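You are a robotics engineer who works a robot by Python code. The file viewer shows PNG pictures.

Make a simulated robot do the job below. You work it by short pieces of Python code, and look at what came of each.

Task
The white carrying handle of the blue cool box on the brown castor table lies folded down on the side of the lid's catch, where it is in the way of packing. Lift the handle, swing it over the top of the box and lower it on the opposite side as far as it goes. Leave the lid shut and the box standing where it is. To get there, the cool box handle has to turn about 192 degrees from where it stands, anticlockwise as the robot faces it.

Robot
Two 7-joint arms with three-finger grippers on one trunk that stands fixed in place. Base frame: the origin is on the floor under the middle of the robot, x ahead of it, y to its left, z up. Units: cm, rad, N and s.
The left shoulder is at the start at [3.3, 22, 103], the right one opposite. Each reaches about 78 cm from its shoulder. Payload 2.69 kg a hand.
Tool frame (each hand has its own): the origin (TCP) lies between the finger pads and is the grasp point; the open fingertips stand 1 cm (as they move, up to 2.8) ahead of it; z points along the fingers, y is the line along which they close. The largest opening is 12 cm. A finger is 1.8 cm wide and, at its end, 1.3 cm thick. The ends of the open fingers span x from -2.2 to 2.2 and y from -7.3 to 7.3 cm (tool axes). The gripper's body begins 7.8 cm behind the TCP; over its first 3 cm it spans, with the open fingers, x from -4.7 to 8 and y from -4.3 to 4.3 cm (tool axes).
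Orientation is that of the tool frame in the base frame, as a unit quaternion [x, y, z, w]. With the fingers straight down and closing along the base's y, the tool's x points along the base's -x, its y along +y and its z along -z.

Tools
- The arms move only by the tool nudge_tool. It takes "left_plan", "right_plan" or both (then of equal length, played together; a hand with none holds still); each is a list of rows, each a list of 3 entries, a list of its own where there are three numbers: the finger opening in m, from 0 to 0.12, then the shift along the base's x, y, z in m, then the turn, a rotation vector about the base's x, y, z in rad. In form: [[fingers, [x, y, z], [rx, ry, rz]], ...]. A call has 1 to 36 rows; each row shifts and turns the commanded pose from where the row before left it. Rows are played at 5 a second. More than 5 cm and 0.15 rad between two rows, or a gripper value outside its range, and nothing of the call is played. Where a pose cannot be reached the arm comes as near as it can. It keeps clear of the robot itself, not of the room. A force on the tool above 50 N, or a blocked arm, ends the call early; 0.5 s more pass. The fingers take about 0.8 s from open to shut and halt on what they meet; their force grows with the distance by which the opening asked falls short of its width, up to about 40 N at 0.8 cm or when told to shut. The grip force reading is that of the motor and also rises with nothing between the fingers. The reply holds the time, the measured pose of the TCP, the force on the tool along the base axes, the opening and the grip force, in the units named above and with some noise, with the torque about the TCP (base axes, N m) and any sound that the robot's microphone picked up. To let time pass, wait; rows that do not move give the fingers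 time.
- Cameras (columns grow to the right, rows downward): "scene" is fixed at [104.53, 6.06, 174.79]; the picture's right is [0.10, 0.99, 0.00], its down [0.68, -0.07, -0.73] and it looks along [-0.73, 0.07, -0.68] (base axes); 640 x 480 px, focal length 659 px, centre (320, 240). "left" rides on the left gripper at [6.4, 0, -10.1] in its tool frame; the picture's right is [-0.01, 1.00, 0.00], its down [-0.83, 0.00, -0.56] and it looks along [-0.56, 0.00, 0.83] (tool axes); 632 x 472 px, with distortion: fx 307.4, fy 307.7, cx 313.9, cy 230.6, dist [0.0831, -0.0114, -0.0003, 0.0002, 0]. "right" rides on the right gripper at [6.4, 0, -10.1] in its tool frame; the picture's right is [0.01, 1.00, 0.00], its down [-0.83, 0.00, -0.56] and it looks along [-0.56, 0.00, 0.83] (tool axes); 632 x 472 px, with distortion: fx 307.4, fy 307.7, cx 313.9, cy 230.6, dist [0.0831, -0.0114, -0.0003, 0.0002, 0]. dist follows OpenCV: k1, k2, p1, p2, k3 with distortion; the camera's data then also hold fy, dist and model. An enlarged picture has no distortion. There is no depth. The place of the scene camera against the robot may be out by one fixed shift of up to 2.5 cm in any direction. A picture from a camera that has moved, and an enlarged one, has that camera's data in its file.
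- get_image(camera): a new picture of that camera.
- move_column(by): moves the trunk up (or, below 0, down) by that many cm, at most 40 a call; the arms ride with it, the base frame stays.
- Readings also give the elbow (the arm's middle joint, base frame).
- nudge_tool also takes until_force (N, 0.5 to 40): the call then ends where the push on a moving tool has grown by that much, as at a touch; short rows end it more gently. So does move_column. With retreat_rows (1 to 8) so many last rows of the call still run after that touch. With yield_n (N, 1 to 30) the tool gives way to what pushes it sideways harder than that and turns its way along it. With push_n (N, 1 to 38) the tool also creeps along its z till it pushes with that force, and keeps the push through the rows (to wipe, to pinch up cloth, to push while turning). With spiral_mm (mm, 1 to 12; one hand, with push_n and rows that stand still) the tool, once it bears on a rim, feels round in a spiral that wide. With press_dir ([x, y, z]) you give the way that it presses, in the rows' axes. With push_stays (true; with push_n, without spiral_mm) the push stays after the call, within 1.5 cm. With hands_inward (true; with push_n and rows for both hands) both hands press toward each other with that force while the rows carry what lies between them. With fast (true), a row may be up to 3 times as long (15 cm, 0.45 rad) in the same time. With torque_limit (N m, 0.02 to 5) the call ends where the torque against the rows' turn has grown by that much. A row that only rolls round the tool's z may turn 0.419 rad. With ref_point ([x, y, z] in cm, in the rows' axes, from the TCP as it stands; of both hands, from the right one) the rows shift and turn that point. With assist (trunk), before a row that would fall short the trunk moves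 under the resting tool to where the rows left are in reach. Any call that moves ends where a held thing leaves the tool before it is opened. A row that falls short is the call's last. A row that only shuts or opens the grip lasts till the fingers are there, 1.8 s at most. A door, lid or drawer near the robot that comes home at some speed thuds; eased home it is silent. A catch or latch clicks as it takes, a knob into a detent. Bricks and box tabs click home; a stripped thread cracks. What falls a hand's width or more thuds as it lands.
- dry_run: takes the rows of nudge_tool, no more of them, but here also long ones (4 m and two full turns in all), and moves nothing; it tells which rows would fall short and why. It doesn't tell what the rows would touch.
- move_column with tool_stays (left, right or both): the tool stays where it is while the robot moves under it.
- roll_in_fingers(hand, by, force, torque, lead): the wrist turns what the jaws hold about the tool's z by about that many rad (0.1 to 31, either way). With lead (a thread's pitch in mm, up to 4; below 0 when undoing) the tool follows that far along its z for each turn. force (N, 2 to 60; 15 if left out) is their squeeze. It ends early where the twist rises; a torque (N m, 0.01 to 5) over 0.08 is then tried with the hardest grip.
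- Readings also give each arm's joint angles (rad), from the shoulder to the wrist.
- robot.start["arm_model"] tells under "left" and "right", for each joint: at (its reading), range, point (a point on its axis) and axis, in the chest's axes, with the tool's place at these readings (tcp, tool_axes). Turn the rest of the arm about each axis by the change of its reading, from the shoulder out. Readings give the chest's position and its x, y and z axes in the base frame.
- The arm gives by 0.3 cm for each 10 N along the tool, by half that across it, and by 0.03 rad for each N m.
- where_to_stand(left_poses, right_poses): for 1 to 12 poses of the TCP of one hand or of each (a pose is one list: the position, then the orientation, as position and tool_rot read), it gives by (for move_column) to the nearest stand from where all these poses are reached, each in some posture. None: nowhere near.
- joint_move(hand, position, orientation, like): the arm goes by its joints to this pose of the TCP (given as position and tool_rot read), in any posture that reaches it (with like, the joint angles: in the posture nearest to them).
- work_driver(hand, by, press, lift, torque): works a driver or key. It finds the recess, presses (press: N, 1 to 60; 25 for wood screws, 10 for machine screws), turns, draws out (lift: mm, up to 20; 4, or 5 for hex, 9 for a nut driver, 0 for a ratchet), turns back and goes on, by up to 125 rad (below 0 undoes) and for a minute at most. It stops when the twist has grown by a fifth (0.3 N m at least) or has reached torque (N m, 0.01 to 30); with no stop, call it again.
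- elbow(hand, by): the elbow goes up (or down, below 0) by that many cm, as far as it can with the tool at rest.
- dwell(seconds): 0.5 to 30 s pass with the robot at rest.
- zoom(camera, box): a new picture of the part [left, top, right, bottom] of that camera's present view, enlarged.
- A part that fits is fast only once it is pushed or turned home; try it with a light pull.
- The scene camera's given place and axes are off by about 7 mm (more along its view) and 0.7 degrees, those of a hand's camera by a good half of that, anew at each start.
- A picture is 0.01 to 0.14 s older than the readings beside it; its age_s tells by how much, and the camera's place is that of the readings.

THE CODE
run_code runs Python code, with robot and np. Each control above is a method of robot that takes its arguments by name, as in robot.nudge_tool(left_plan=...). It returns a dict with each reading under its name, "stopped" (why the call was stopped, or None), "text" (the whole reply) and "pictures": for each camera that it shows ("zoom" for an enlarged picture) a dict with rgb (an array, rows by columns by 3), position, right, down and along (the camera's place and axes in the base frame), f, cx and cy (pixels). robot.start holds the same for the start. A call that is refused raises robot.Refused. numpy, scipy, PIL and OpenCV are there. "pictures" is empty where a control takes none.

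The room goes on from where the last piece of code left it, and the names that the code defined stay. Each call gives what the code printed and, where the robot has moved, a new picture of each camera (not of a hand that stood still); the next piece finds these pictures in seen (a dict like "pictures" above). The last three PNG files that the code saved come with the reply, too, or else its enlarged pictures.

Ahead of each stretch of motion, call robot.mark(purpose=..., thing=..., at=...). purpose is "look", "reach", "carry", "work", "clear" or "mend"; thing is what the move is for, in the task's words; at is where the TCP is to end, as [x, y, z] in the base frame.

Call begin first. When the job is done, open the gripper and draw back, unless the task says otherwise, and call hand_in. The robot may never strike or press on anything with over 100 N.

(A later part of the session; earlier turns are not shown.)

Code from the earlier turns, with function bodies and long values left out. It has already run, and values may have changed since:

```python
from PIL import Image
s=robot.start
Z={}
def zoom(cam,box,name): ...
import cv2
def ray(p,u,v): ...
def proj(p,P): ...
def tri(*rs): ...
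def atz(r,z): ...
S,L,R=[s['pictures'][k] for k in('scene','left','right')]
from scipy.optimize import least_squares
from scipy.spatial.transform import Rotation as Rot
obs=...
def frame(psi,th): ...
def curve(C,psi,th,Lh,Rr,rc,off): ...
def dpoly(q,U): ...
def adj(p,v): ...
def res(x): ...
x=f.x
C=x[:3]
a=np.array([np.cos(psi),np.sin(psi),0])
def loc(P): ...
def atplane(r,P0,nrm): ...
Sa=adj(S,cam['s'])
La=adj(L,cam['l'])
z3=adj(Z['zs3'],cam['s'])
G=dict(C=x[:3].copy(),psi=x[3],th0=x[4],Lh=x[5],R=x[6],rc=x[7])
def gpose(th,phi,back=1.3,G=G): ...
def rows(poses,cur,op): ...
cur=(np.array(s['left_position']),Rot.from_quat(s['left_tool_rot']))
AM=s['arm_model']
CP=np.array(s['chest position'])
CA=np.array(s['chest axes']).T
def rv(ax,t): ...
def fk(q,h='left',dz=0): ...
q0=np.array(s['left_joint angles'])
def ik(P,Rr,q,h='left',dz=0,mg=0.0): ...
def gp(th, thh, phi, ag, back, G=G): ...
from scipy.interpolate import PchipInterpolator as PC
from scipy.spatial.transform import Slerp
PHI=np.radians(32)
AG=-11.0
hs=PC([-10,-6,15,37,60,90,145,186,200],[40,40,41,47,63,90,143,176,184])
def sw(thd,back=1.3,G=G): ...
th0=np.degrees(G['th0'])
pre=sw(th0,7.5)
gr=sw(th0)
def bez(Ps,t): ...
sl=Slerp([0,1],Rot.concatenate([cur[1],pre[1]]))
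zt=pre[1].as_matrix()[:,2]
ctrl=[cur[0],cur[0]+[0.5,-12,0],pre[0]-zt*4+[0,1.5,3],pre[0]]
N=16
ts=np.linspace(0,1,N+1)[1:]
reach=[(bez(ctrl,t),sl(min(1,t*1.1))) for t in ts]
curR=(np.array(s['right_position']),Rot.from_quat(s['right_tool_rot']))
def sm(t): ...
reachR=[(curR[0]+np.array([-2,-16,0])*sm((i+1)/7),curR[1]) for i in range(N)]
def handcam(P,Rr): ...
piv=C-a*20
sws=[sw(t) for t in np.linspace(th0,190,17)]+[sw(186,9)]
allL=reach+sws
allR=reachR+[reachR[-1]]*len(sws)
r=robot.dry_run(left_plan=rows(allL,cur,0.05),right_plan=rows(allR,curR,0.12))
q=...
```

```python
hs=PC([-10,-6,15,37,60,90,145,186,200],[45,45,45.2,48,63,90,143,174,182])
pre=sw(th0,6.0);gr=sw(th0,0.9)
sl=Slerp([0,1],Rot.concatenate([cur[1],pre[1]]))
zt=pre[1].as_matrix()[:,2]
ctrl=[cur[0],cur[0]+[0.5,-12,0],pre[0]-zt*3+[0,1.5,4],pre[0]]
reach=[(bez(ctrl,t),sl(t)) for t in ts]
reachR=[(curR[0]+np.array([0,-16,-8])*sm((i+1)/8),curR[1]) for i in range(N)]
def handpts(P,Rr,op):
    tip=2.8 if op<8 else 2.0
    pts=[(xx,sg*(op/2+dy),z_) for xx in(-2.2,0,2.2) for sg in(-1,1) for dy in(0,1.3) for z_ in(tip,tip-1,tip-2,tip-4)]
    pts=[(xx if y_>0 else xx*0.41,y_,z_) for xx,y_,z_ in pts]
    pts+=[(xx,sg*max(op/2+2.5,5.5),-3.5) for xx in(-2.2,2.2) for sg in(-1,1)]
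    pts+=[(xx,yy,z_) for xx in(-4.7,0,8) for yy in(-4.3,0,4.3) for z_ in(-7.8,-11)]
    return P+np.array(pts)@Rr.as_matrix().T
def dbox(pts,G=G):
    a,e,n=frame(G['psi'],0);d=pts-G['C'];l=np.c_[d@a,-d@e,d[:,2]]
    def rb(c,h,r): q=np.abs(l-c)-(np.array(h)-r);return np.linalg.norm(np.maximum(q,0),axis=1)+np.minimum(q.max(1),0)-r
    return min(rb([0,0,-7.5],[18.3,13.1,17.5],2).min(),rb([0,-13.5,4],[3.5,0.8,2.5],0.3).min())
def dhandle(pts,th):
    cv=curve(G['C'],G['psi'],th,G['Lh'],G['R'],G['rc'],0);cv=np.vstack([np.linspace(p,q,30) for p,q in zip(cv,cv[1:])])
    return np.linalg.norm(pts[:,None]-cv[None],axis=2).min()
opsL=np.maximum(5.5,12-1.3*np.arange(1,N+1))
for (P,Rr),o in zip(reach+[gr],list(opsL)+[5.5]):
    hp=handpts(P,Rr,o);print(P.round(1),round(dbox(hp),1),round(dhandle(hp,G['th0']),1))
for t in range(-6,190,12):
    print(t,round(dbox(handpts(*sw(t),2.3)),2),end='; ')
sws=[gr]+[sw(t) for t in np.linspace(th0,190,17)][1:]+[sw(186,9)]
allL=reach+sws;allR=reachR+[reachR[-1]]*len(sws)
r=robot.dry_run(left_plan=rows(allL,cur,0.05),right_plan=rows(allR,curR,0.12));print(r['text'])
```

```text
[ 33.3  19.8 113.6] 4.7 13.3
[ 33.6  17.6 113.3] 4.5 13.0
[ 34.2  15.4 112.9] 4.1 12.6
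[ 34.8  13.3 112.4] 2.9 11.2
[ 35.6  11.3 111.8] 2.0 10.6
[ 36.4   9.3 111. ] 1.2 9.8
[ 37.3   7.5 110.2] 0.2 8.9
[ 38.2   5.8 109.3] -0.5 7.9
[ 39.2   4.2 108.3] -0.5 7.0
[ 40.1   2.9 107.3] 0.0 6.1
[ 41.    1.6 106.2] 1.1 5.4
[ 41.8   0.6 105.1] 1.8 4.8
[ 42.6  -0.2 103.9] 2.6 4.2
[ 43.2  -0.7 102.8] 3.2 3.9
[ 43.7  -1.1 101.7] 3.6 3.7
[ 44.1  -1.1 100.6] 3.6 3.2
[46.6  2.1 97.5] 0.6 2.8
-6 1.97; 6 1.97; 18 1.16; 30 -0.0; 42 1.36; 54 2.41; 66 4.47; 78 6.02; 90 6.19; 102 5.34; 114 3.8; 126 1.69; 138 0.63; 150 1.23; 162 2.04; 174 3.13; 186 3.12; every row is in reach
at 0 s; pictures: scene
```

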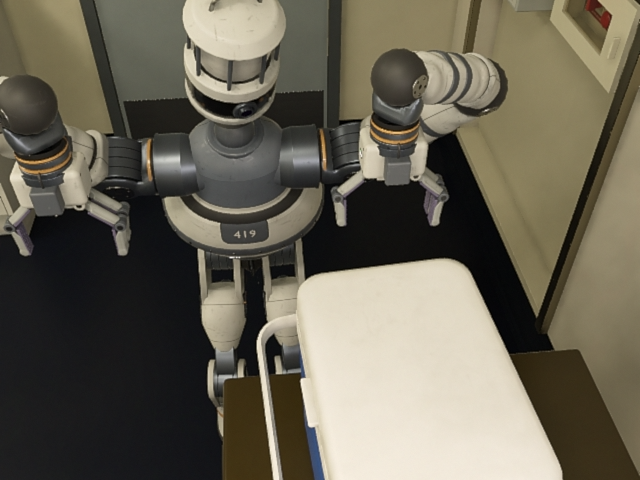

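```python
def tangent(p,q1,q2,G=G):
    o,d1=ray(p,*q1);_,d2=ray(p,*q2);out=[]
    a,e,n=frame(G['psi'],0)
    for d in(d1,d2):
        nn=np.cross(a,d);nn/=np.linalg.norm(nn);h=(o-G['C'])@nn
        if h<0:nn=-nn;h=-h
        out.append((round(float(np.degrees(np.arctan2(nn[2],nn@e))),1),round(float(h),2)))
    return out
print(tangent(La,(122,305),(165,383)),tangent(La,(465,298),(447,378)))
print(tangent(Sa,(473,277),(560,470)),tangent(z3,(402,200),(453,479)),tangent(z3,(332,0),(364,185)))
ctrl=[cur[0],cur[0]+[-1,-17,1.5],pre[0]+[-5,-2,9],pre[0]]
ts=np.linspace(0,1,N+1)[1:]
reach=[(bez(ctrl,t),sl(t)) for t in ts]
for (P,Rr),o in zip(reach,list(opsL)):
    hp=handpts(P,Rr,o);print(P.round(1),round(dbox(hp),1),round(dhandle(hp,G['th0']),1),proj(handcam(P,Rr),piv).round(0),(P-22*Rr.as_matrix()[:,2]).round(0))
r=robot.dry_run(left_plan=rows(reach,cur,opsL/100),right_plan=rows(reachR,curR,0.12));print(r['text'])
```

```text
[(42.9, 15.31), (43.1, 15.39)] [(149.3, 14.89), (149.0, 15.02)]
[(154.7, 14.61), (154.9, 14.23)] [(-5.2, 12.86), (-5.1, 12.88)] [(-4.5, 13.7), (-4.5, 13.72)]
[ 33.   18.9 113.9] 5.1 13.8 [[323. 161.]] [ 32.  18. 136.]
[ 33.1  16.1 113.9] 5.4 13.6 [[349. 152.]] [ 32.  14. 136.]
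[ 33.3  13.4 113.8] 5.4 13.9 [[371. 140.]] [ 31.  10. 135.]
[ 33.7  11.  113.5] 4.5 12.8 [[392. 126.]] [ 31.   7. 135.]
[ 34.2   8.7 113.1] 4.1 12.5 [[411. 110.]] [ 31.   3. 134.]
[ 34.8   6.7 112.6] 3.5 11.9 [[429.  92.]] [ 31.   0. 133.]
[ 35.5   4.9 111.9] 2.9 11.3 [[446.  71.]] [ 31.  -2. 132.]
[ 36.3   3.3 111.1] 2.5 10.6 [[463.  48.]] [ 31.  -5. 131.]
[ 37.2   2.  110.1] 2.5 9.8 [[480.  24.]] [ 31.  -7. 129.]
[ 38.2   0.8 109.1] 2.9 8.9 [[499.  -4.]] [ 31.  -9. 127.]
[ 3.910e+01 -1.000e-01  1.079e+02] 3.1 8.0 [[519. -34.]] [ 31. -11. 126.]
[ 40.1  -0.7 106.6] 3.6 6.9 [[541. -67.]] [ 32. -12. 124.]
[ 41.1  -1.2 105.3] 3.7 5.9 [[ 568. -104.]] [ 32. -13. 121.]
[ 42.2  -1.4 103.8] 3.8 4.9 [[ 600. -144.]] [ 33. -14. 119.]
[ 43.1  -1.4 102.2] 3.8 4.1 [[ 638. -188.]] [ 33. -15. 116.]
[ 44.1  -1.1 100.6] 3.6 3.2 [[ 686. -234.]] [ 33. -15. 114.]
every row is in reach
at 0 s; pictures: scene
```

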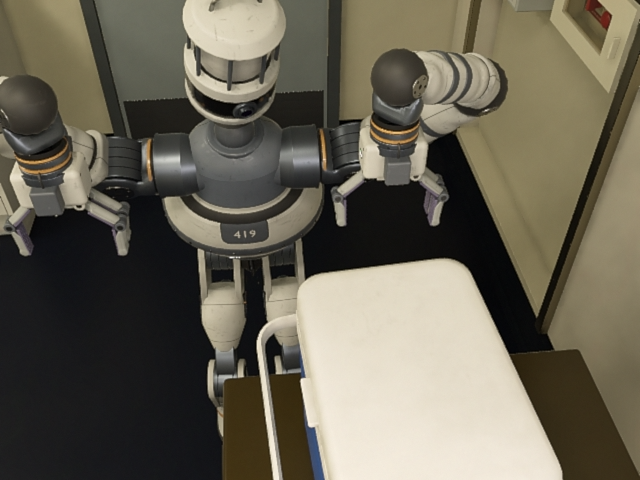

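```python
np.set_printoptions(suppress=True)
K=7
reachR=[(curR[0]+np.array([0,-16,-8])*sm((i+1)/K),curR[1]) for i in range(K)]
robot.mark(purpose='reach',thing='cool box handle',at=[float(v) for v in sw(th0)[0]])
r1=robot.nudge_tool(left_plan=rows(reach[:K],cur,opsL[:K]/100),right_plan=rows(reachR,curR,0.12))
print(r1['text']);print(reach[K-1][0])
```

```text
clock: 1.9
left_position: [35.51, 4.76, 112.19]
left_tool_rot: [0.032, 0.979, 0.169, 0.107]
left_contact_force: [0.5, -0.6, 0.5]
left_ft_torque: [-0.01, -0.02, -0.02]
left_opening: 5.49
left_gripper_force: 0.2
left_joint angles: [2.927, 0.07, 1.267, 1.363, -0.885, -1.864, 1.035]
left_elbow: [19.12, 21.3, 127.51]
right_position: [34.49, -38.04, 105.83]
right_tool_rot: [0.001, 1.0, 0.001, 0.0]
right_contact_force: [-0.1, -0.7, -0.7]
right_ft_torque: [0.01, -0.01, -0.01]
right_opening: 12.0
right_gripper_force: 0.1
right_joint angles: [2.944, 1.103, 1.044, 1.604, -1.108, -1.99, 0.48]
right_elbow: [12.44, -46.94, 115.78]
left joints allow a turn about the tool's z of: [4.014, -1.92]
right joints allow a turn about the tool's z of: [2.443, -3.491]
trunk travel left (down, up): [-39.4, 4.3]
chest position: [1.34, -0.02, 103.69]
chest axes: [[0.9492, -0.0001, -0.3147], [0.0, 1.0, -0.0002], [0.3147, 0.0002, 0.9492]]
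[ 35.53313412   4.89987217 111.86675244]
at 2 s; pictures: scene, right, left
```

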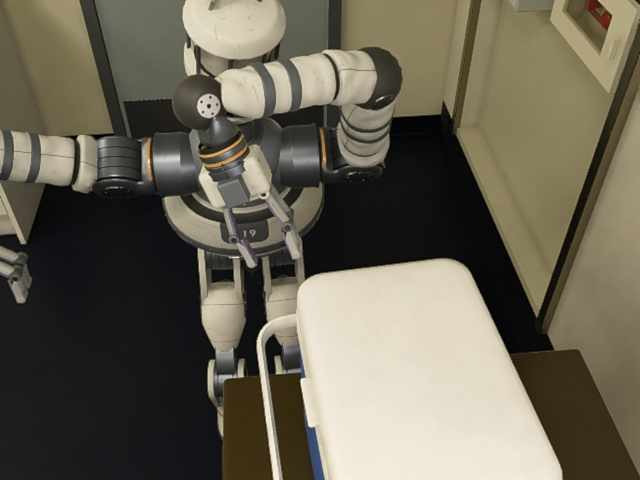

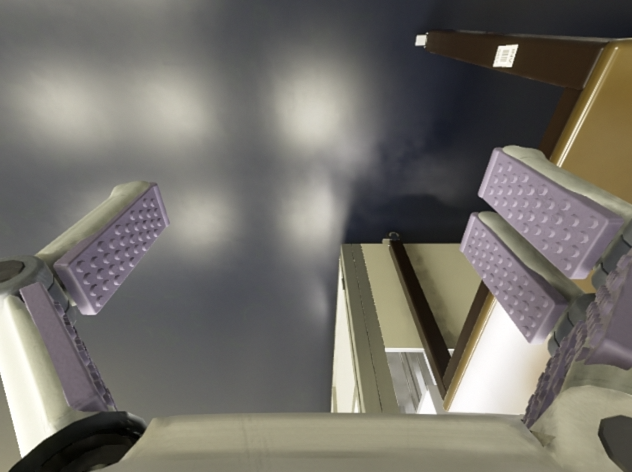

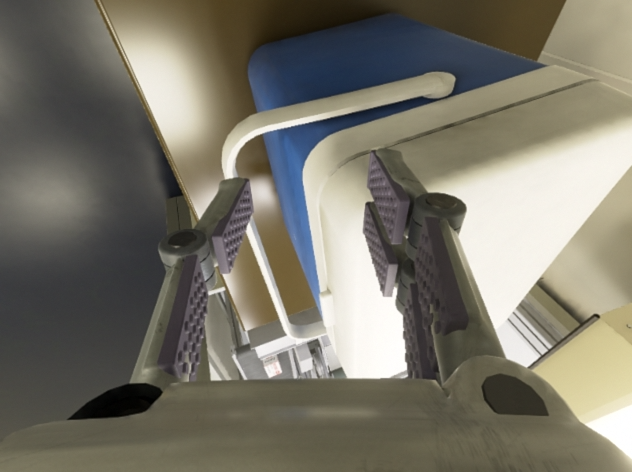

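```python
L1=seen['left'];S1=seen['scene']
_=zoom('left',[370,45,490,135],'zl4')
_=zoom('left',[200,85,340,190],'zl5')
_=zoom('left',[200,215,380,350],'zl6')
```

```text
zl4 {'position': array([ 26.98,   2.07, 120.29]), 'right': array([0.0302, 0.9404, 0.3387]), 'down': array([ 0.686 , -0.266 ,  0.6772]), 'along': array([ 0.727 ,  0.2118, -0.6532]), 'f': 1660.8, 'cx': -292.2, 'cy': 972.2, 'age_s': 0.036, 'rgb': (472, 632, 3)}
zl5 {'position': array([ 26.98,   2.07, 120.29]), 'right': array([0.0302, 0.9404, 0.3387]), 'down': array([ 0.686 , -0.266 ,  0.6772]), 'along': array([ 0.727 ,  0.2118, -0.6532]), 'f': 1402.4, 'cx': 513.2, 'cy': 653.3, 'age_s': 0.036, 'rgb': (472, 632, 3)}
zl6 {'position': array([ 26.98,   2.07, 120.29]), 'right': array([0.0302, 0.9404, 0.3387]), 'down': array([ 0.686 , -0.266 ,  0.6772]), 'along': array([ 0.727 ,  0.2118, -0.6532]), 'f': 1088.3, 'cx': 398.8, 'cy': 55.1, 'age_s': 0.036, 'rgb': (472, 632, 3)}
at 2 s; pictures: zl4.png, zl5.png, zl6.png
```

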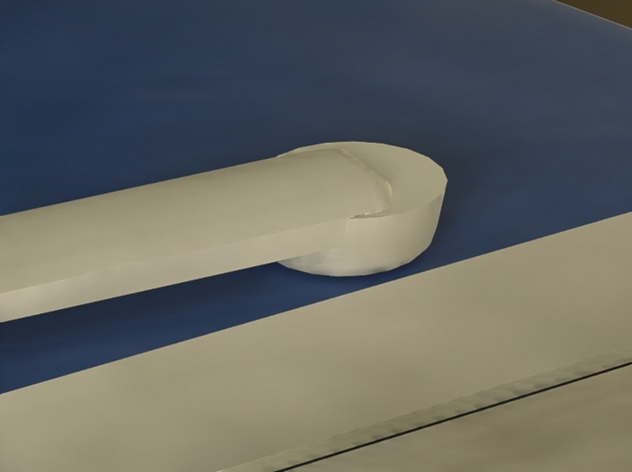

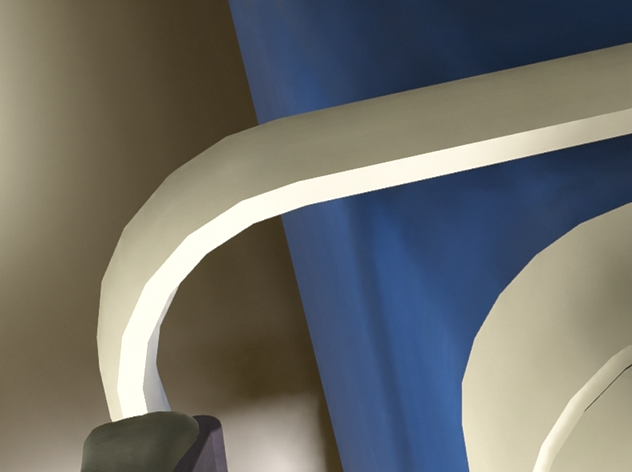

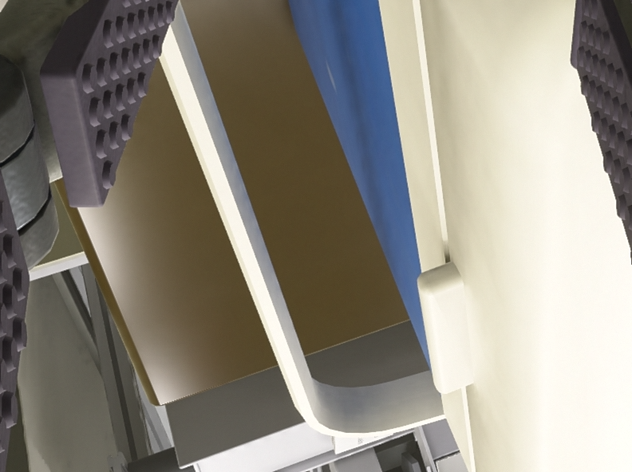

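```python
obs['zl4']=[(0,307),(150,274),(330,236)]
obs['zl5']=[(630,121),(450,160),(310,192),(248,211),(198,246),(162,288),(140,332),(131,385),(134,412)]
obs['zl6']=[(174,42),(240,228),(301,400),(316,422),(345,432),(400,427),(438,418)]
bot={'zl4':[(0,215),(270,158)],'zl5':[(630,42),(300,115)],'zl3':[(630,110),(400,117),(255,122)]}
def adj2(p,v):
    M=np.c_[p['right'],p['down'],p['along']];return adj(p,np.r_[M@v[:3],M@v[3:]])
def camof(k,x):
    v={'s':x[8:14],'l':x[14:20],'r':x[20:26]}[k[1]].copy()
    if k in('zl4','zl5','zl6'): v=v+x[32:38]
    return v
def res2(x):
    C=x[:3];psi,th,Lh,Rr,rc=x[3:8];T1=x[26:29];T2=np.r_[x[29:31],x[28]];W=x[31]
    r=[];cv=curve(C,psi,th,Lh,Rr,rc,W);cb=curve(C,psi,th,Lh+.28,Rr+.28,rc+.28,-W)
    for ob,c in((obs,cv),(bot,cb)):
      for k,o in ob.items():
        U=proj(adj2(Z[k],camof(k,x)),c);r+=[dpoly(np.array(q,float),U)/3 for q in o]
    a,e,n=frame(psi,th)
    for k,q in(('zl1',(510,153)),('zl2',(152,172)),('zl4',(360,179))):
        r+=list((proj(adj2(Z[k],camof(k,x)),C-a*(Lh+x[38]))[0]-q)/3)
    for p,c,q,T in[(S,'zs',(224,379),T1),(R,'zr',(441,43),T1),(L,'zl',(115,67),T1),(S,'zs',(579,350),T2),(L,'zl',(605,58),T2)]:
        r+=list((proj(adj2(p,camof(c,x)),T)[0]-q)/1.5)
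    r+=list(x[8:11]/1.3)+list(x[11:14]/0.008)
    for i in(14,20): r+=list(x[i:i+3]/0.3)+list(x[i+3:i+6]/0.006)
    r+=list(x[32:35]/0.07)+list(x[35:38]/0.002)+[(th+0.105)/0.05,(x[38]-0.35)/0.15]
    return np.array(r)
x0=np.r_[x[:8],np.zeros(18),x[26:31],1.1,np.zeros(6),0.35]
f2=least_squares(res2,x0);x2=f2.x;cov=np.linalg.inv(f2.jac.T@f2.jac)
print(x2.round(3),f2.cost);print(np.sqrt(np.diag(cov))[:8].round(3));print(f2.fun.round(1))
a_,e_,n_=frame(x2[3],x2[4]);print('bar mid',x2[:3]+e_*x2[6])
# fingertips in tool frame
Pm=np.array(r1['left_position']);Rm=Rot.from_quat(r1['left_tool_rot']).as_matrix()
for camv in(np.zeros(6),x2[14:20]):
  for q,yy in(((249,179),-2.75),((253,211),-2.75),((229,272),-2.75),((371,152),2.75),((367,186),2.75),((366,203),2.75),((363,231),2.75)):
    print(q,(Rm.T@(atplane(ray(adj2(L1,camv),*q),Pm+Rm[:,1]*yy,Rm[:,1])-Pm)).round(2))
```

```text
[56.638 21.954 98.824  0.071 -0.101 19.291 18.547  4.055 -0.753 -0.868
  0.353 -0.003 -0.004 -0.001  0.231 -0.072 -0.431  0.005  0.001  0.003
  0.1    0.296  0.545 -0.003 -0.003  0.003 31.723 -5.101 74.532 31.655
 61.616  1.139 -0.006  0.038 -0.031 -0.001 -0.    -0.     0.219] 13.172869087889906
[0.395 0.3   0.211 0.004 0.007 0.229 0.127 0.1  ]
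[ 0.2  0.1 -0.1 -0.6  0.   0.2  0.3 -0.   0.3 -0.6  0.6  0.4 -0.4 -0.6
 -0.5 -0.3 -0.2  0.4  0.4 -0.2  0.2  0.2 -0.5 -0.3  0.5  0.1  0.1  0.1
 -0.   0.3 -0.3  0.2  0.2 -0.3 -0.1  0.1 -0.3  0.6 -0.  -0.2 -0.1  0.3
  0.3 -1.5 -0.3  0.8 -0.5 -0.5 -0.3  0.3  0.3 -0.   0.2 -0.6 -0.3 -0.1
  0.6 -0.1  0.4 -0.3  0.5  0.1 -0.6  0.7  0.6  0.4  1.2 -0.8 -1.3 -0.
  0.3  0.  -0.1 -0.6 -0.7  0.3 -0.3 -0.4 -0.1  0.8 -0.2 -1.4  0.8  0.2
  0.5  0.3  1.   1.8 -0.5 -0.5  0.4 -0.1  0.5 -0.4 -0.7 -0.1 -0.1  0.1
 -0.9]
bar mid [57.94394061  3.54741215 96.95574342]
(249, 179) [ 1.03 -2.75  1.71]
(253, 211) [-0.47 -2.75  1.64]
(229, 272) [-0.15 -2.75 -2.75]
(371, 152) [1.16 2.75 4.51]
(367, 186) [-0.7   2.75  4.61]
(366, 203) [-1.59  2.75  4.38]
(363, 231) [-3.42  2.75  4.41]
(249, 179) [ 0.9  -2.75  2.52]
(253, 211) [-0.74 -2.75  2.45]
(229, 272) [-0.38 -2.75 -2.38]
(371, 152) [2.   2.75 2.85]
(367, 186) [0.31 2.75 2.96]
(366, 203) [-0.51  2.75  2.77]
(363, 231) [-2.19  2.75  2.82]
at 2 s; pictures: none, as the robot has not moved
```

```python
G.update(C=x2[:3].copy(),psi=x2[3],th0=x2[4],Lh=x2[5],R=x2[6],rc=x2[7]);th0=np.degrees(G['th0'])
hs=PC([-10,-6,15,37,60,90,140,186,200],[44,44,44,45,60,88,134,172,180])
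bk=PC([-10,-6,12,30,45,200],[0.95,0.95,1.3,1.68,1.7,1.7])
def swp(t): return sw(t,float(bk(t)))
def rmin(pts):
    a,e,n=frame(G['psi'],0);d=pts-G['C'];r=np.hypot(d@e,d[:,2]);m=np.abs(d@a)<18.5;i=np.where(m,r,99).argmin();return round(r[i],2),round(np.degrees(np.arctan2(d[i,2],d[i]@e)))
for t in range(-6,190,12): print(t,rmin(handpts(*swp(t),2.3)),end='; ')
def now(r,h='left'): return np.array(r[h+'_position']),Rot.from_quat(r[h+'_tool_rot'])
rest=reach[K:]+[sw(th0,b_) for b_ in(4.5,3.2,2.1,1.35,0.95)]
ops=[5.5]*4+[5.0,4.6]+[4.2]*(len(rest)-6)
print()
for (P,Rr),o in zip(rest,ops):
    hp=handpts(P,Rr,o);print(P.round(1),round(dbox(hp),1),round(dhandle(hp,G['th0']),1))
print(robot.dry_run(left_plan=rows(rest+[swp(t) for t in np.linspace(0,190,20)],now(r1),0.042))['text'])
```

```text
-6 (np.float64(14.92), -8); 6 (np.float64(15.02), 7); 18 (np.float64(15.44), 22); 30 (np.float64(15.99), 37); 42 (np.float64(16.39), 45); 54 (np.float64(16.46), 58); 66 (np.float64(16.51), 70); 78 (np.float64(16.53), 82); 90 (np.float64(16.53), 94); 102 (np.float64(16.55), 106); 114 (np.float64(16.57), 118); 126 (np.float64(16.6), 131); 138 (np.float64(16.63), 143); 150 (np.float64(16.67), 155); 162 (np.float64(16.71), 167); 174 (np.float64(16.77), 179); 186 (np.float64(16.71), 179); 
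[ 36.3   3.3 111.1] 2.6 10.7
[ 37.2   2.  110.1] 2.7 9.8
[ 38.2   0.8 109.1] 2.9 9.0
[ 39.1  -0.1 107.9] 3.2 8.0
[ 40.1  -0.7 106.6] 3.8 7.0
[ 41.1  -1.2 105.3] 4.0 5.9
[ 42.2  -1.4 103.8] 4.3 4.9
[ 43.1  -1.4 102.2] 4.3 3.9
[ 44.1  -1.1 100.6] 4.1 2.6
[44.8 -0.1 99.6] 3.2 2.2
[45.4  0.7 98.8] 2.4 2.1
[46.   1.4 98.2] 1.7 2.1
[46.3  1.9 97.8] 1.3 2.1
[46.5  2.2 97.5] 1.0 2.1
every row is in reach
at 2 s; pictures: scene
```

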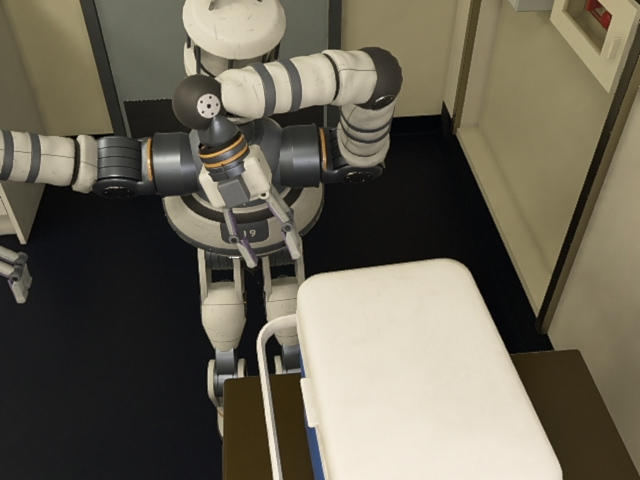

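```python
robot.mark(purpose='reach',thing='cool box handle',at=[float(v) for v in rest[-1][0]])
r2=robot.nudge_tool(left_plan=rows(rest,now(r1),np.array(ops)/100))
print(r2['text']);print(rest[-1][0],(now(r2)[1]*rest[-1][1].inv()).as_rotvec())
```

```text
clock: 5.1
left_position: [46.49, 2.35, 97.34]
left_tool_rot: [0.076, 0.888, 0.383, 0.241]
left_contact_force: [0.1, 0.8, -0.3]
left_ft_torque: [-0.01, -0.02, -0.02]
left_opening: 4.2
left_gripper_force: 0.1
left_joint angles: [2.637, -0.321, 0.951, 1.337, -1.344, -1.67, 1.14]
left_elbow: [24.51, 10.59, 119.8]
right_position: [34.52, -38.03, 105.84]
right_tool_rot: [0.001, 1.0, 0.0, 0.001]
right_contact_force: [1.6, 0.1, -0.1]
right_ft_torque: [-0.02, 0.02, -0.01]
right_opening: 12.0
right_gripper_force: 0.0
right_joint angles: [2.95, 1.101, 1.045, 1.602, -1.108, -1.993, 0.48]
right_elbow: [12.07, -47.03, 115.59]
left joints allow a turn about the tool's z of: [4.014, -1.92]
trunk travel left (down, up): [-39.4, 4.3]
chest position: [1.38, 0.03, 103.55]
chest axes: [[0.948, 0.0, -0.3184], [0.0, 1.0, 0.0], [0.3184, 0.0, 0.948]]
[46.51039893  2.15502893 97.51539195] [-0.00256352 -0.00137936 -0.00070507]
at 5 s; pictures: scene, left
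```

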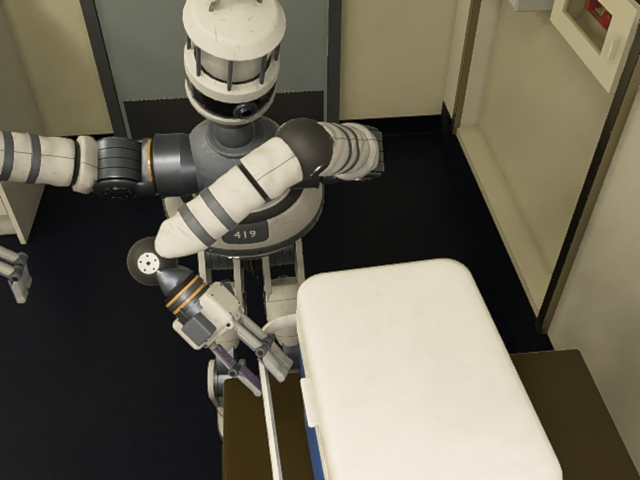

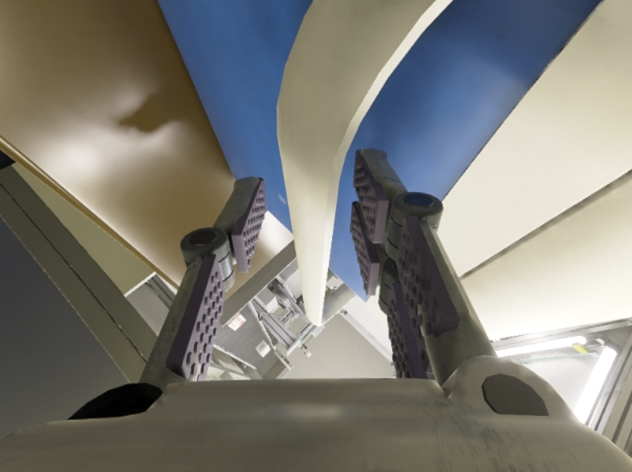

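```python
def overlay(p,v,th,name,extra=None,sc=2):
    q=adj2(p,v);im=cv2.resize(np.ascontiguousarray(p['rgb']),None,fx=sc,fy=sc,interpolation=cv2.INTER_CUBIC)
    for off,col in((1.14,(255,0,0)),(-1.14,(0,200,0))):
        cv=curve(G['C'],G['psi'],th,G['Lh'],G['R'],G['rc'],off);cv=np.vstack([np.linspace(p_,q_,max(2,int(np.linalg.norm(p_-q_)*2))) for p_,q_ in zip(cv,cv[1:])])
        d=cv-q['position'];cv=cv[(d@q['along'])/np.linalg.norm(d,axis=1)>0.6]
        for u in proj(q,cv): cv2.circle(im,(int((u[0]+.5)*sc),int((u[1]+.5)*sc)),1,col,-1)
    if extra is not None:
        for u in proj(q,extra): cv2.circle(im,(int((u[0]+.5)*sc),int((u[1]+.5)*sc)),2,(0,255,255),-1)
    Image.fromarray(im).save(name)
def tips(r):
    P,Rr=now(r);o=r['left_opening']/2
    return P+np.array([(.9,-o,2.8),(-.9,-o,2.8),(2.2,o,2.8),(.4,o,2.8),(-.4,o,2.8),(-2.2,o,2.8)])@Rr.as_matrix().T
L2=seen['left'];S2=seen['scene']
overlay(L2,x2[14:20],G['th0'],'o1.png',tips(r2));overlay(S2,x2[8:14],G['th0'],'o2.png',tips(r2))
```

```text
at 5 s; pictures: o1.png, o2.png
```

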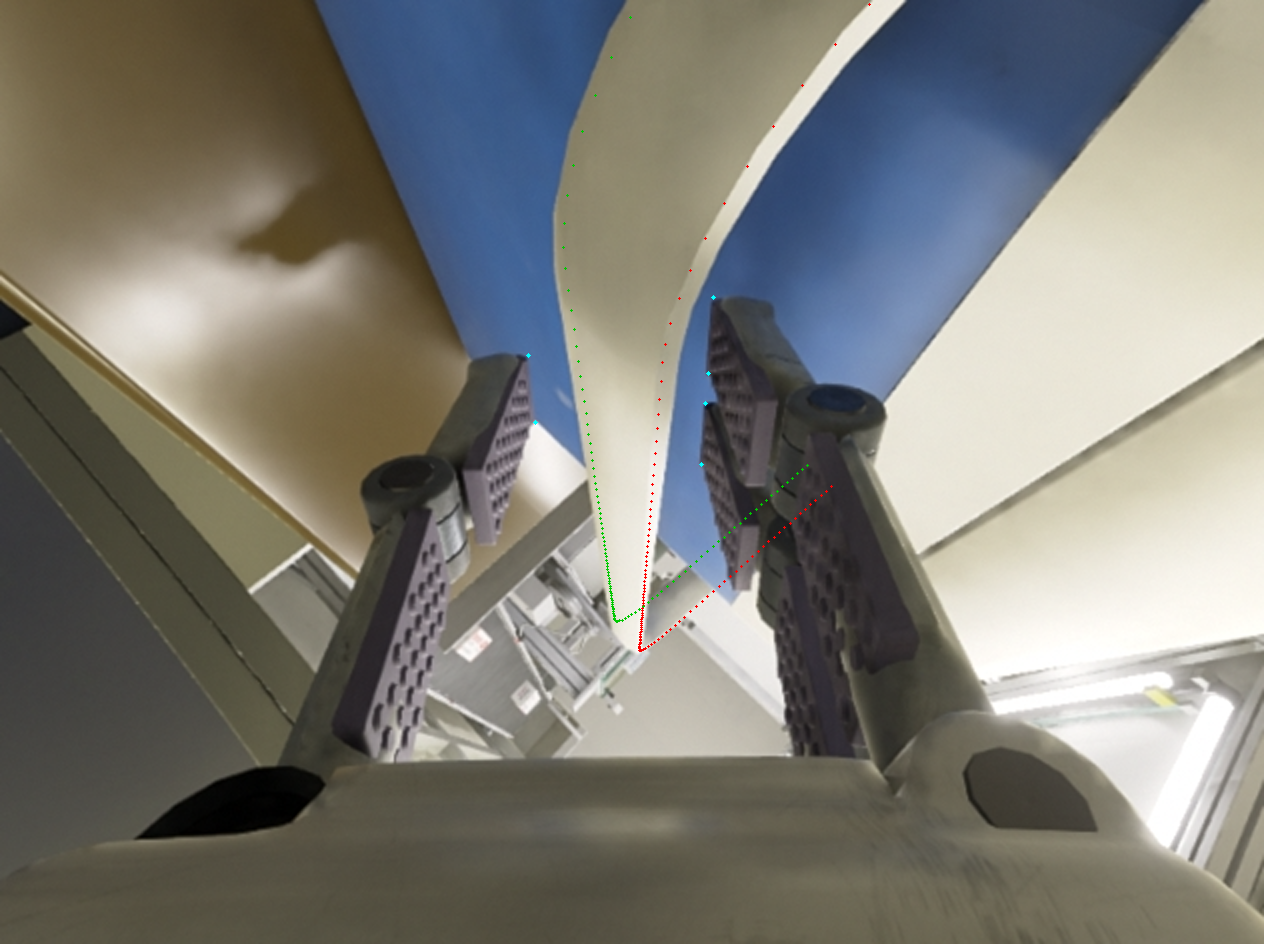

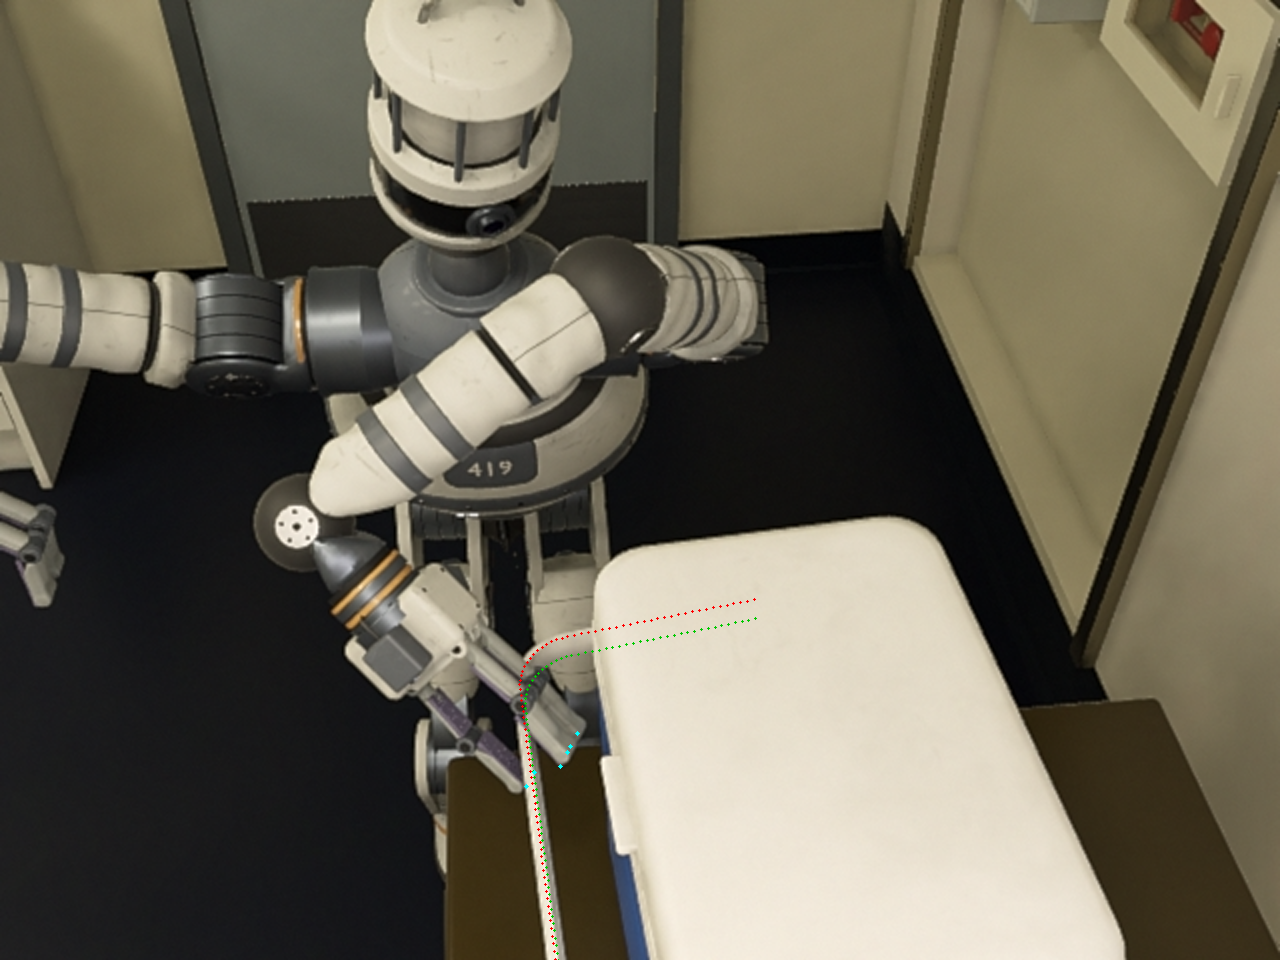

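```python
bk=PC([-10,-6,12,30,45,200],[0.8,0.8,1.3,1.8,1.8,1.7])
robot.mark(purpose='reach',thing='cool box handle',at=[float(v) for v in now(r2)[0]])
r3=robot.nudge_tool(left_plan=[[0.021,[0,0,0],[0,0,0]]])
def brief(r): print({k:r[k] for k in('stopped','clock','left_position','left_contact_force','left_ft_torque','left_opening','left_gripper_force')},[l for l in r['text'].split('\n') if 'sound' in l or 'heard' in l])
brief(r3)
ths=[-4.5,-2,2,6.5,11,15.5,19.5,22.5,24]
robot.mark(purpose='work',thing='cool box handle',at=[float(v) for v in swp(24)[0]])
r4=robot.nudge_tool(left_plan=rows([swp(t) for t in ths],now(r3),0.021))
print(r4['text']);print(swp(24)[0])
```

```text
{'stopped': None, 'clock': 5.8, 'left_position': [46.49, 2.36, 97.34], 'left_contact_force': [0.7, 0.8, 0.5], 'left_ft_torque': [0.03, 0.0, -0.02], 'left_opening': 2.07, 'left_gripper_force': 0.0} []
clock: 8.0
left_position: [46.05, 3.32, 107.2]
left_tool_rot: [0.072, 0.89, 0.382, 0.239]
left_contact_force: [3.3, 3.0, -2.9]
left_ft_torque: [-0.1, -0.04, 0.08]
left_opening: 2.36
left_gripper_force: 9.6
left_joint angles: [2.773, -0.253, 1.04, 1.223, -1.318, -1.798, 0.925]
left_elbow: [22.1, 12.56, 123.66]
right_position: [34.67, -38.07, 105.7]
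right_tool_rot: [0.001, 1.0, 0.0, 0.0]
right_contact_force: [-0.1, -1.4, -0.7]
right_ft_torque: [0.03, -0.03, 0.01]
right_opening: 12.0
right_gripper_force: 0.1
right_joint angles: [2.948, 1.101, 1.044, 1.604, -1.108, -1.991, 0.48]
right_elbow: [12.11, -46.68, 115.66]
left joints allow a turn about the tool's z of: [3.84, -2.094]
trunk travel left (down, up): [-39.4, 4.3]
chest position: [1.5, 0.0, 103.73]
chest axes: [[0.9485, -0.0001, -0.3167], [0.0, 1.0, -0.0003], [0.3167, 0.0003, 0.9485]]
[ 46.03569445   3.17425366 107.37670724]
at 8 s; pictures: scene, left
```

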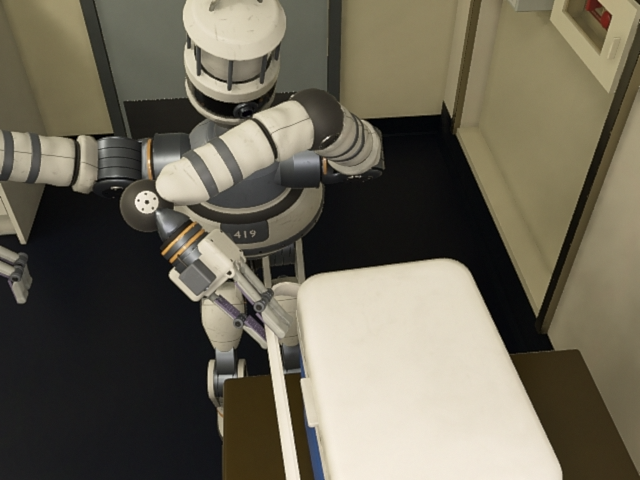

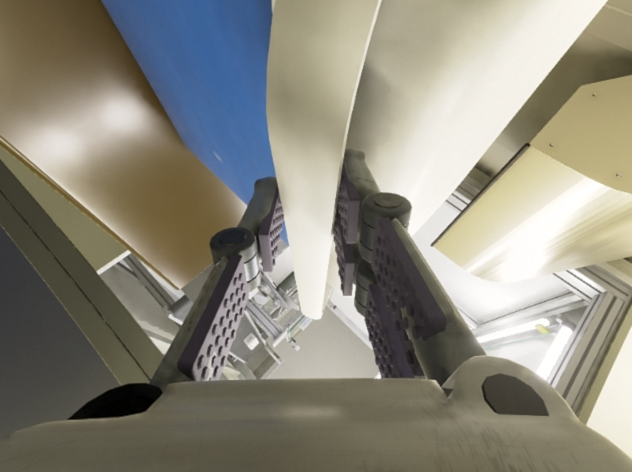

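```python
ths=[26,29.5,34,39,44,49.5,55,61,67,73,79,85,91,97,103,108,112,115,117]
robot.mark(purpose='work',thing='cool box handle',at=[float(v) for v in swp(ths[-1])[0]])
r5=robot.nudge_tool(left_plan=rows([swp(t) for t in ths],now(r4),0.021))
print(r5['text']);print(swp(ths[-1])[0])
```

```text
clock: 12.3
left_position: [44.14, 29.99, 116.93]
left_tool_rot: [-0.087, 0.939, -0.181, 0.28]
left_contact_force: [3.0, -1.0, 0.2]
left_ft_torque: [-0.17, -0.01, 0.06]
left_opening: 2.43
left_gripper_force: 12.8
left_joint angles: [2.707, 1.056, 1.595, 1.522, -1.22, -1.625, 0.791]
left_elbow: [14.94, 45.99, 115.12]
right_position: [34.65, -38.12, 105.67]
right_tool_rot: [0.001, 1.0, 0.0, 0.0]
right_contact_force: [0.3, -0.3, 0.2]
right_ft_torque: [0.0, -0.03, 0.0]
right_opening: 12.0
right_gripper_force: 0.0
right_joint angles: [2.95, 1.101, 1.045, 1.604, -1.108, -1.993, 0.48]
right_elbow: [12.35, -46.84, 115.53]
left joints allow a turn about the tool's z of: [3.84, -2.269]
trunk travel left (down, up): [-39.4, 4.3]
chest position: [1.52, -0.07, 103.64]
chest axes: [[0.9479, 0.0001, -0.3184], [0.0, 1.0, 0.0002], [0.3184, -0.0002, 0.9479]]
[ 44.08770333  30.09990578 116.73448022]
at 12 s; pictures: scene, left
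```

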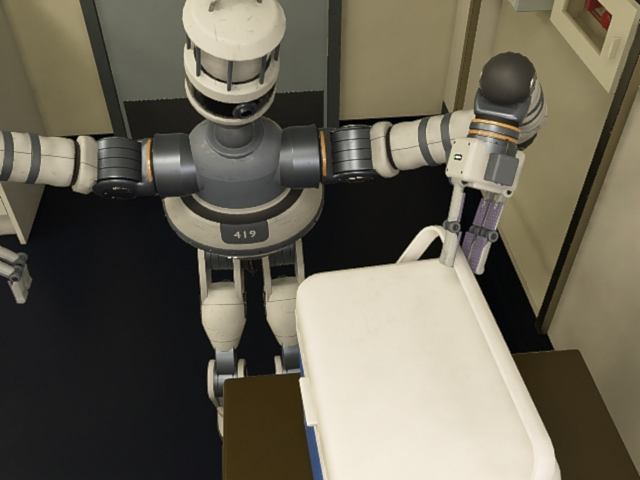

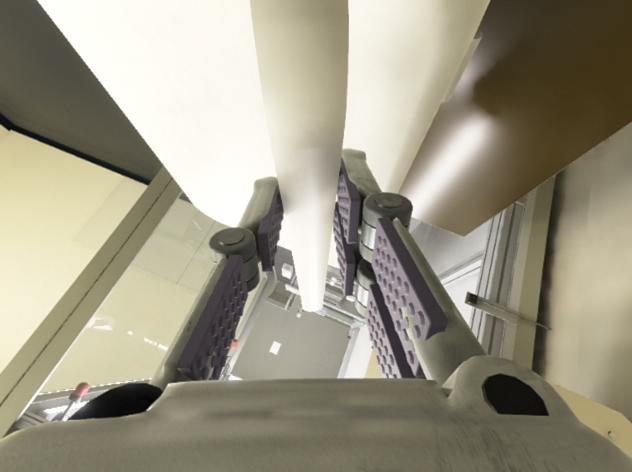

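```python
L5=seen['left'];S5=seen['scene']
overlay(L5,x2[14:20],np.radians(116.5),'o1.png',tips(r5));overlay(S5,x2[8:14],np.radians(116.5),'o2.png',tips(r5))
q=adj2(L5,x2[14:20])
print(tangent(q,(480,38),(448,102)),tangent(q,(435,118),(402,185)))
```

```text
[(174.7, 13.09), (174.6, 13.11)] [(175.5, 12.76), (175.7, 12.67)]
at 12 s; pictures: o1.png, o2.png
```

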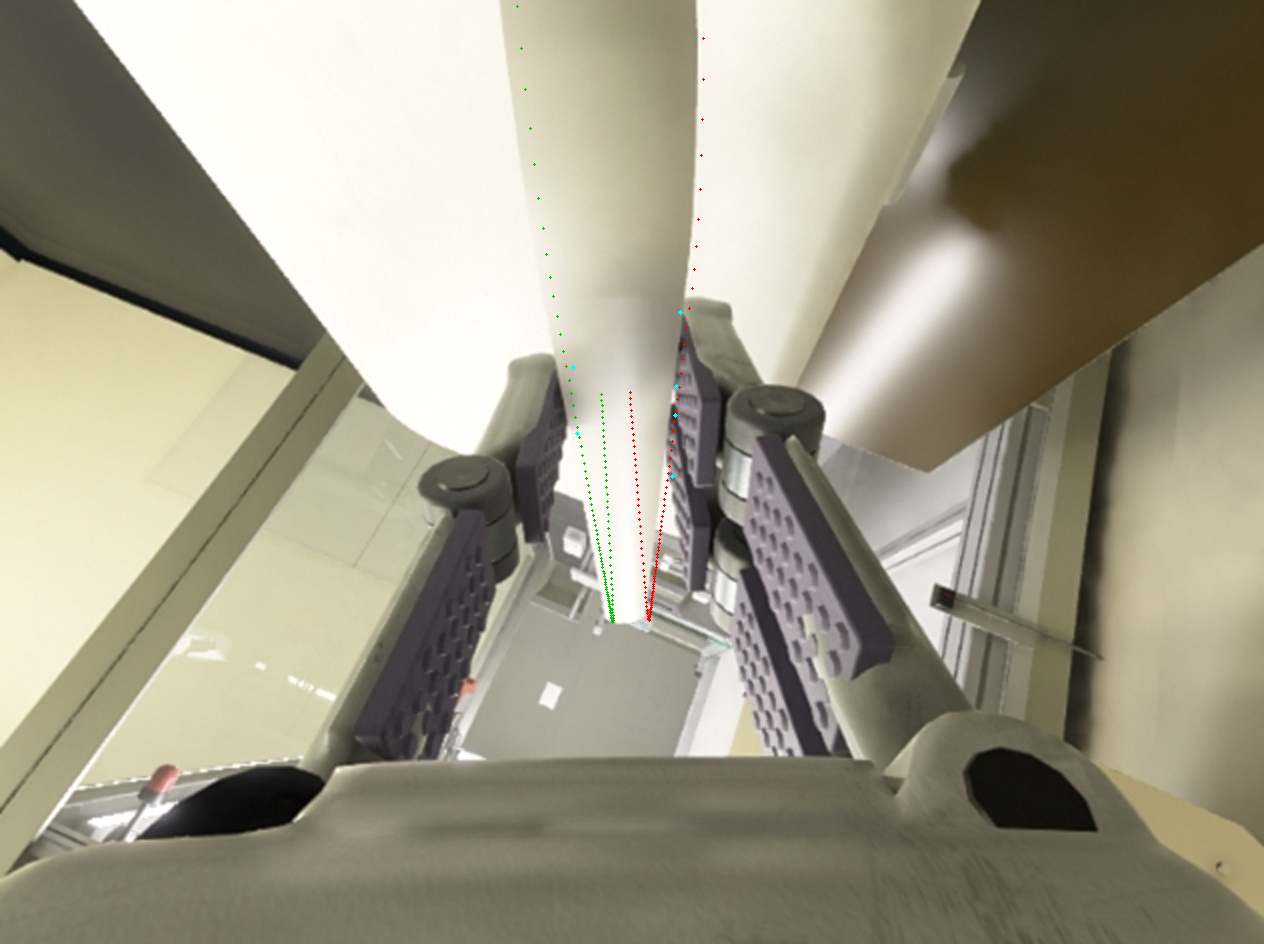

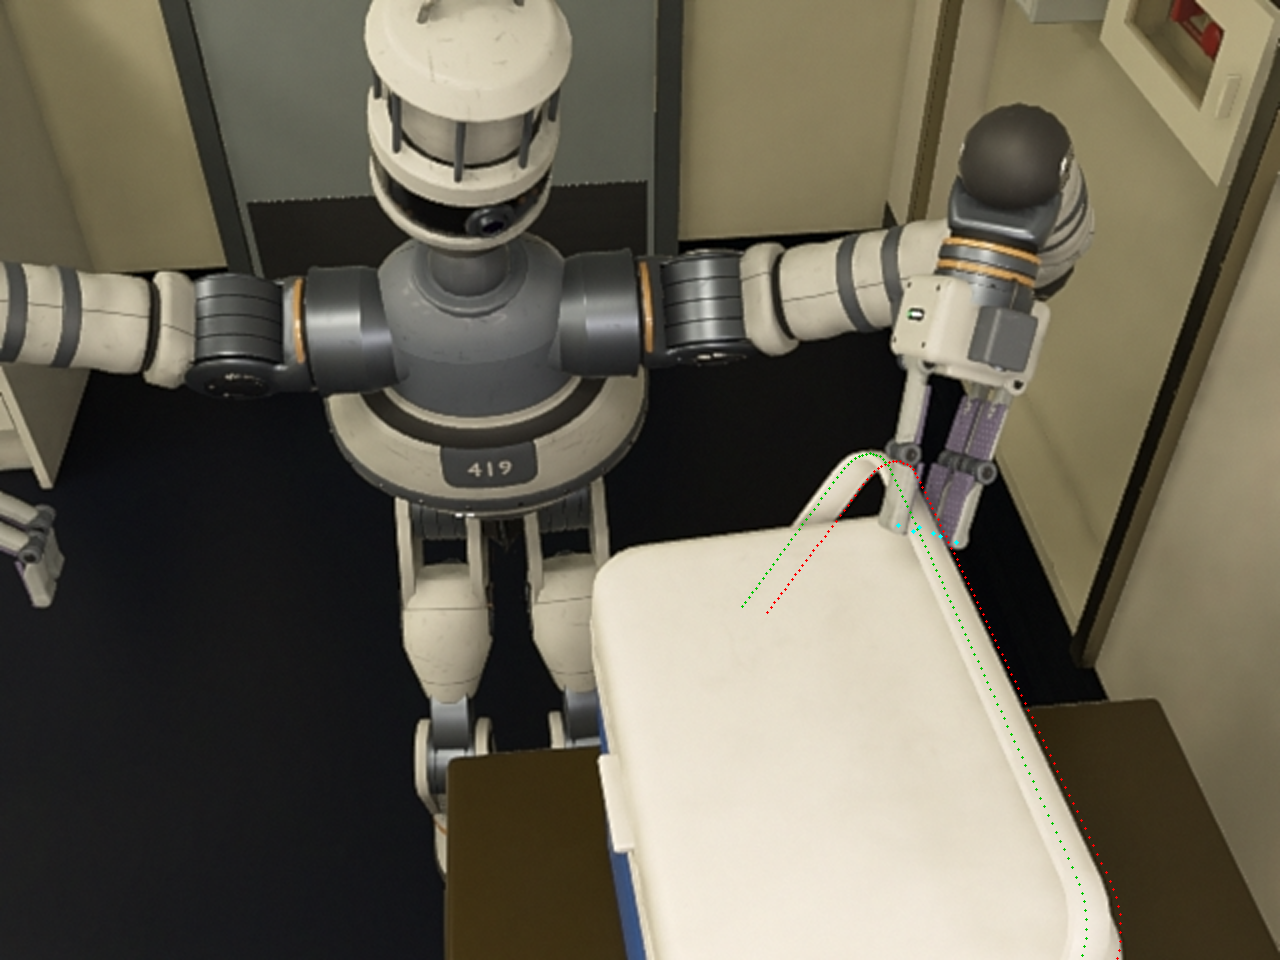

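```python
ths=[119,122.5,127,132,137.5,143,149,155,161,167,172,176,179,181]
robot.mark(purpose='work',thing='cool box handle',at=[float(v) for v in swp(186)[0]])
r6=robot.nudge_tool(left_plan=rows([swp(t) for t in ths],now(r5),0.021))
brief(r6)
def ang(r):
    P,Rr=now(r);B=P+Rr.as_matrix()[:,2]*1.7-G['C'];a,e,n=frame(G['psi'],0);return np.degrees(np.arctan2(B[2],B@e))%360,np.hypot(B[2],B@e)
print(ang(r6))
if r6['stopped'] is None and np.linalg.norm(r6['left_contact_force'])<9 and r6['left_opening']>2.2:
    ths=[181.7,182.4,183.1,183.7,184.2]+list(np.arange(184.6,193,0.4))
    r7=robot.nudge_tool(left_plan=rows([swp(t) for t in ths],now(r6),0.021),until_force=5)
    print(r7['text']);print(ang(r7))
```

```text
{'stopped': None, 'clock': 15.5, 'left_position': [43.38, 40.86, 98.69], 'left_contact_force': [2.1, -2.7, -0.1], 'left_ft_torque': [-0.12, 0.07, 0.0], 'left_opening': 2.43, 'left_gripper_force': 13.3} []
(np.float64(181.31783956706826), np.float64(18.388025307394987))
clock: 17.0
left_position: [43.3, 40.77, 97.88]
left_tool_rot: [-0.202, 0.729, -0.612, 0.231]
left_contact_force: [0.9, -4.3, -1.2]
left_ft_torque: [0.0, 0.04, -0.04]
left_opening: 2.43
left_gripper_force: 12.6
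left_joint angles: [2.231, 1.635, 1.201, 1.464, -0.162, -1.105, -0.059]
left_elbow: [4.08, 51.57, 102.28]
right_position: [34.79, -38.06, 105.77]
right_tool_rot: [0.001, 1.0, 0.0, 0.0]
right_contact_force: [0.3, 0.3, -1.1]
right_ft_torque: [-0.01, 0.01, 0.02]
right_opening: 12.0
right_gripper_force: 0.0
right_joint angles: [2.95, 1.101, 1.045, 1.602, -1.107, -1.993, 0.48]
right_elbow: [12.35, -46.84, 115.53]
left joints allow a turn about the tool's z of: [2.967, -2.967]
trunk travel left (down, up): [-39.4, 4.4]
chest position: [1.52, -0.08, 103.63]
chest axes: [[0.9479, 0.0001, -0.3185], [0.0, 1.0, 0.0003], [0.3185, -0.0003, 0.9479]]
stopped in row 5 (left hand): the force on the tool changed by as much as was asked; the commanded pose now lies on the row's line, as far along as the tool got
(np.float64(183.7205785899577), np.float64(18.327077691042525))
at 17 s; pictures: scene, left
```

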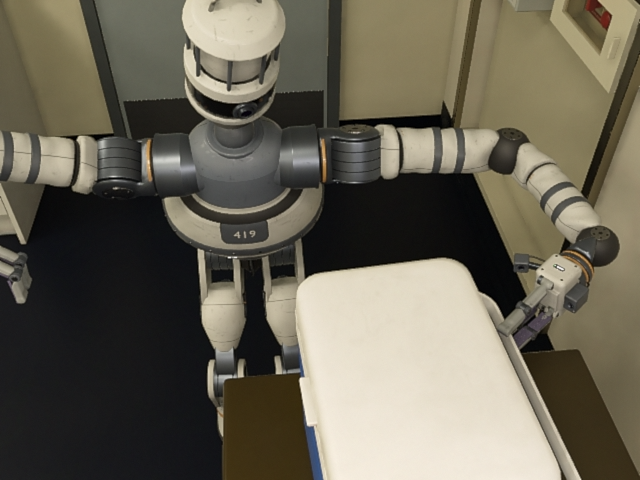

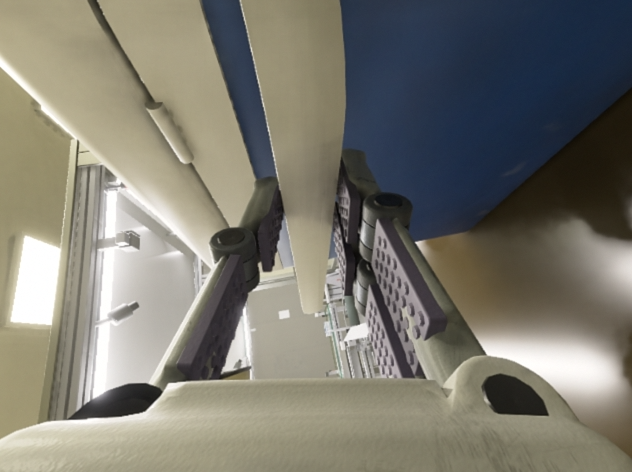

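```python
robot.mark(purpose='work',thing='cool box handle',at=[float(v) for v in swp(187)[0]])
ths=list(np.arange(184.1,192,0.4))
r8=robot.nudge_tool(left_plan=rows([sw(t,1.42) for t in ths],now(r7),0.021),until_force=8)
print(r8['text']);print(ang(r8))
```

```text
clock: 19.7
left_position: [43.28, 40.85, 97.31]
left_tool_rot: [-0.206, 0.711, -0.631, 0.23]
left_contact_force: [-1.6, -4.6, 1.1]
left_ft_torque: [0.01, 0.07, -0.09]
left_opening: 2.43
left_gripper_force: 13.0
left_joint angles: [2.213, 1.632, 1.154, 1.457, -0.065, -1.103, -0.134]
left_elbow: [4.3, 51.4, 102.07]
right_position: [34.75, -38.08, 105.78]
right_tool_rot: [0.001, 1.0, 0.001, 0.001]
right_contact_force: [-0.4, -0.1, -0.4]
right_ft_torque: [0.01, -0.01, 0.03]
right_opening: 12.0
right_gripper_force: 0.1
right_joint angles: [2.951, 1.101, 1.045, 1.602, -1.107, -1.993, 0.48]
right_elbow: [12.35, -46.84, 115.53]
left joints allow a turn about the tool's z of: [2.793, -3.142]
trunk travel left (down, up): [-39.4, 4.3]
chest position: [1.49, -0.1, 103.62]
chest axes: [[0.9479, 0.0001, -0.3186], [0.0, 1.0, 0.0005], [0.3186, -0.0004, 0.9479]]
stopped in row 11 (left hand): the force on the tool changed by as much as was asked; the commanded pose now lies on the row's line, as far along as the tool got
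(np.float64(185.22401033880394), np.float64(18.438252524895873))
at 20 s; pictures: scene, left
```

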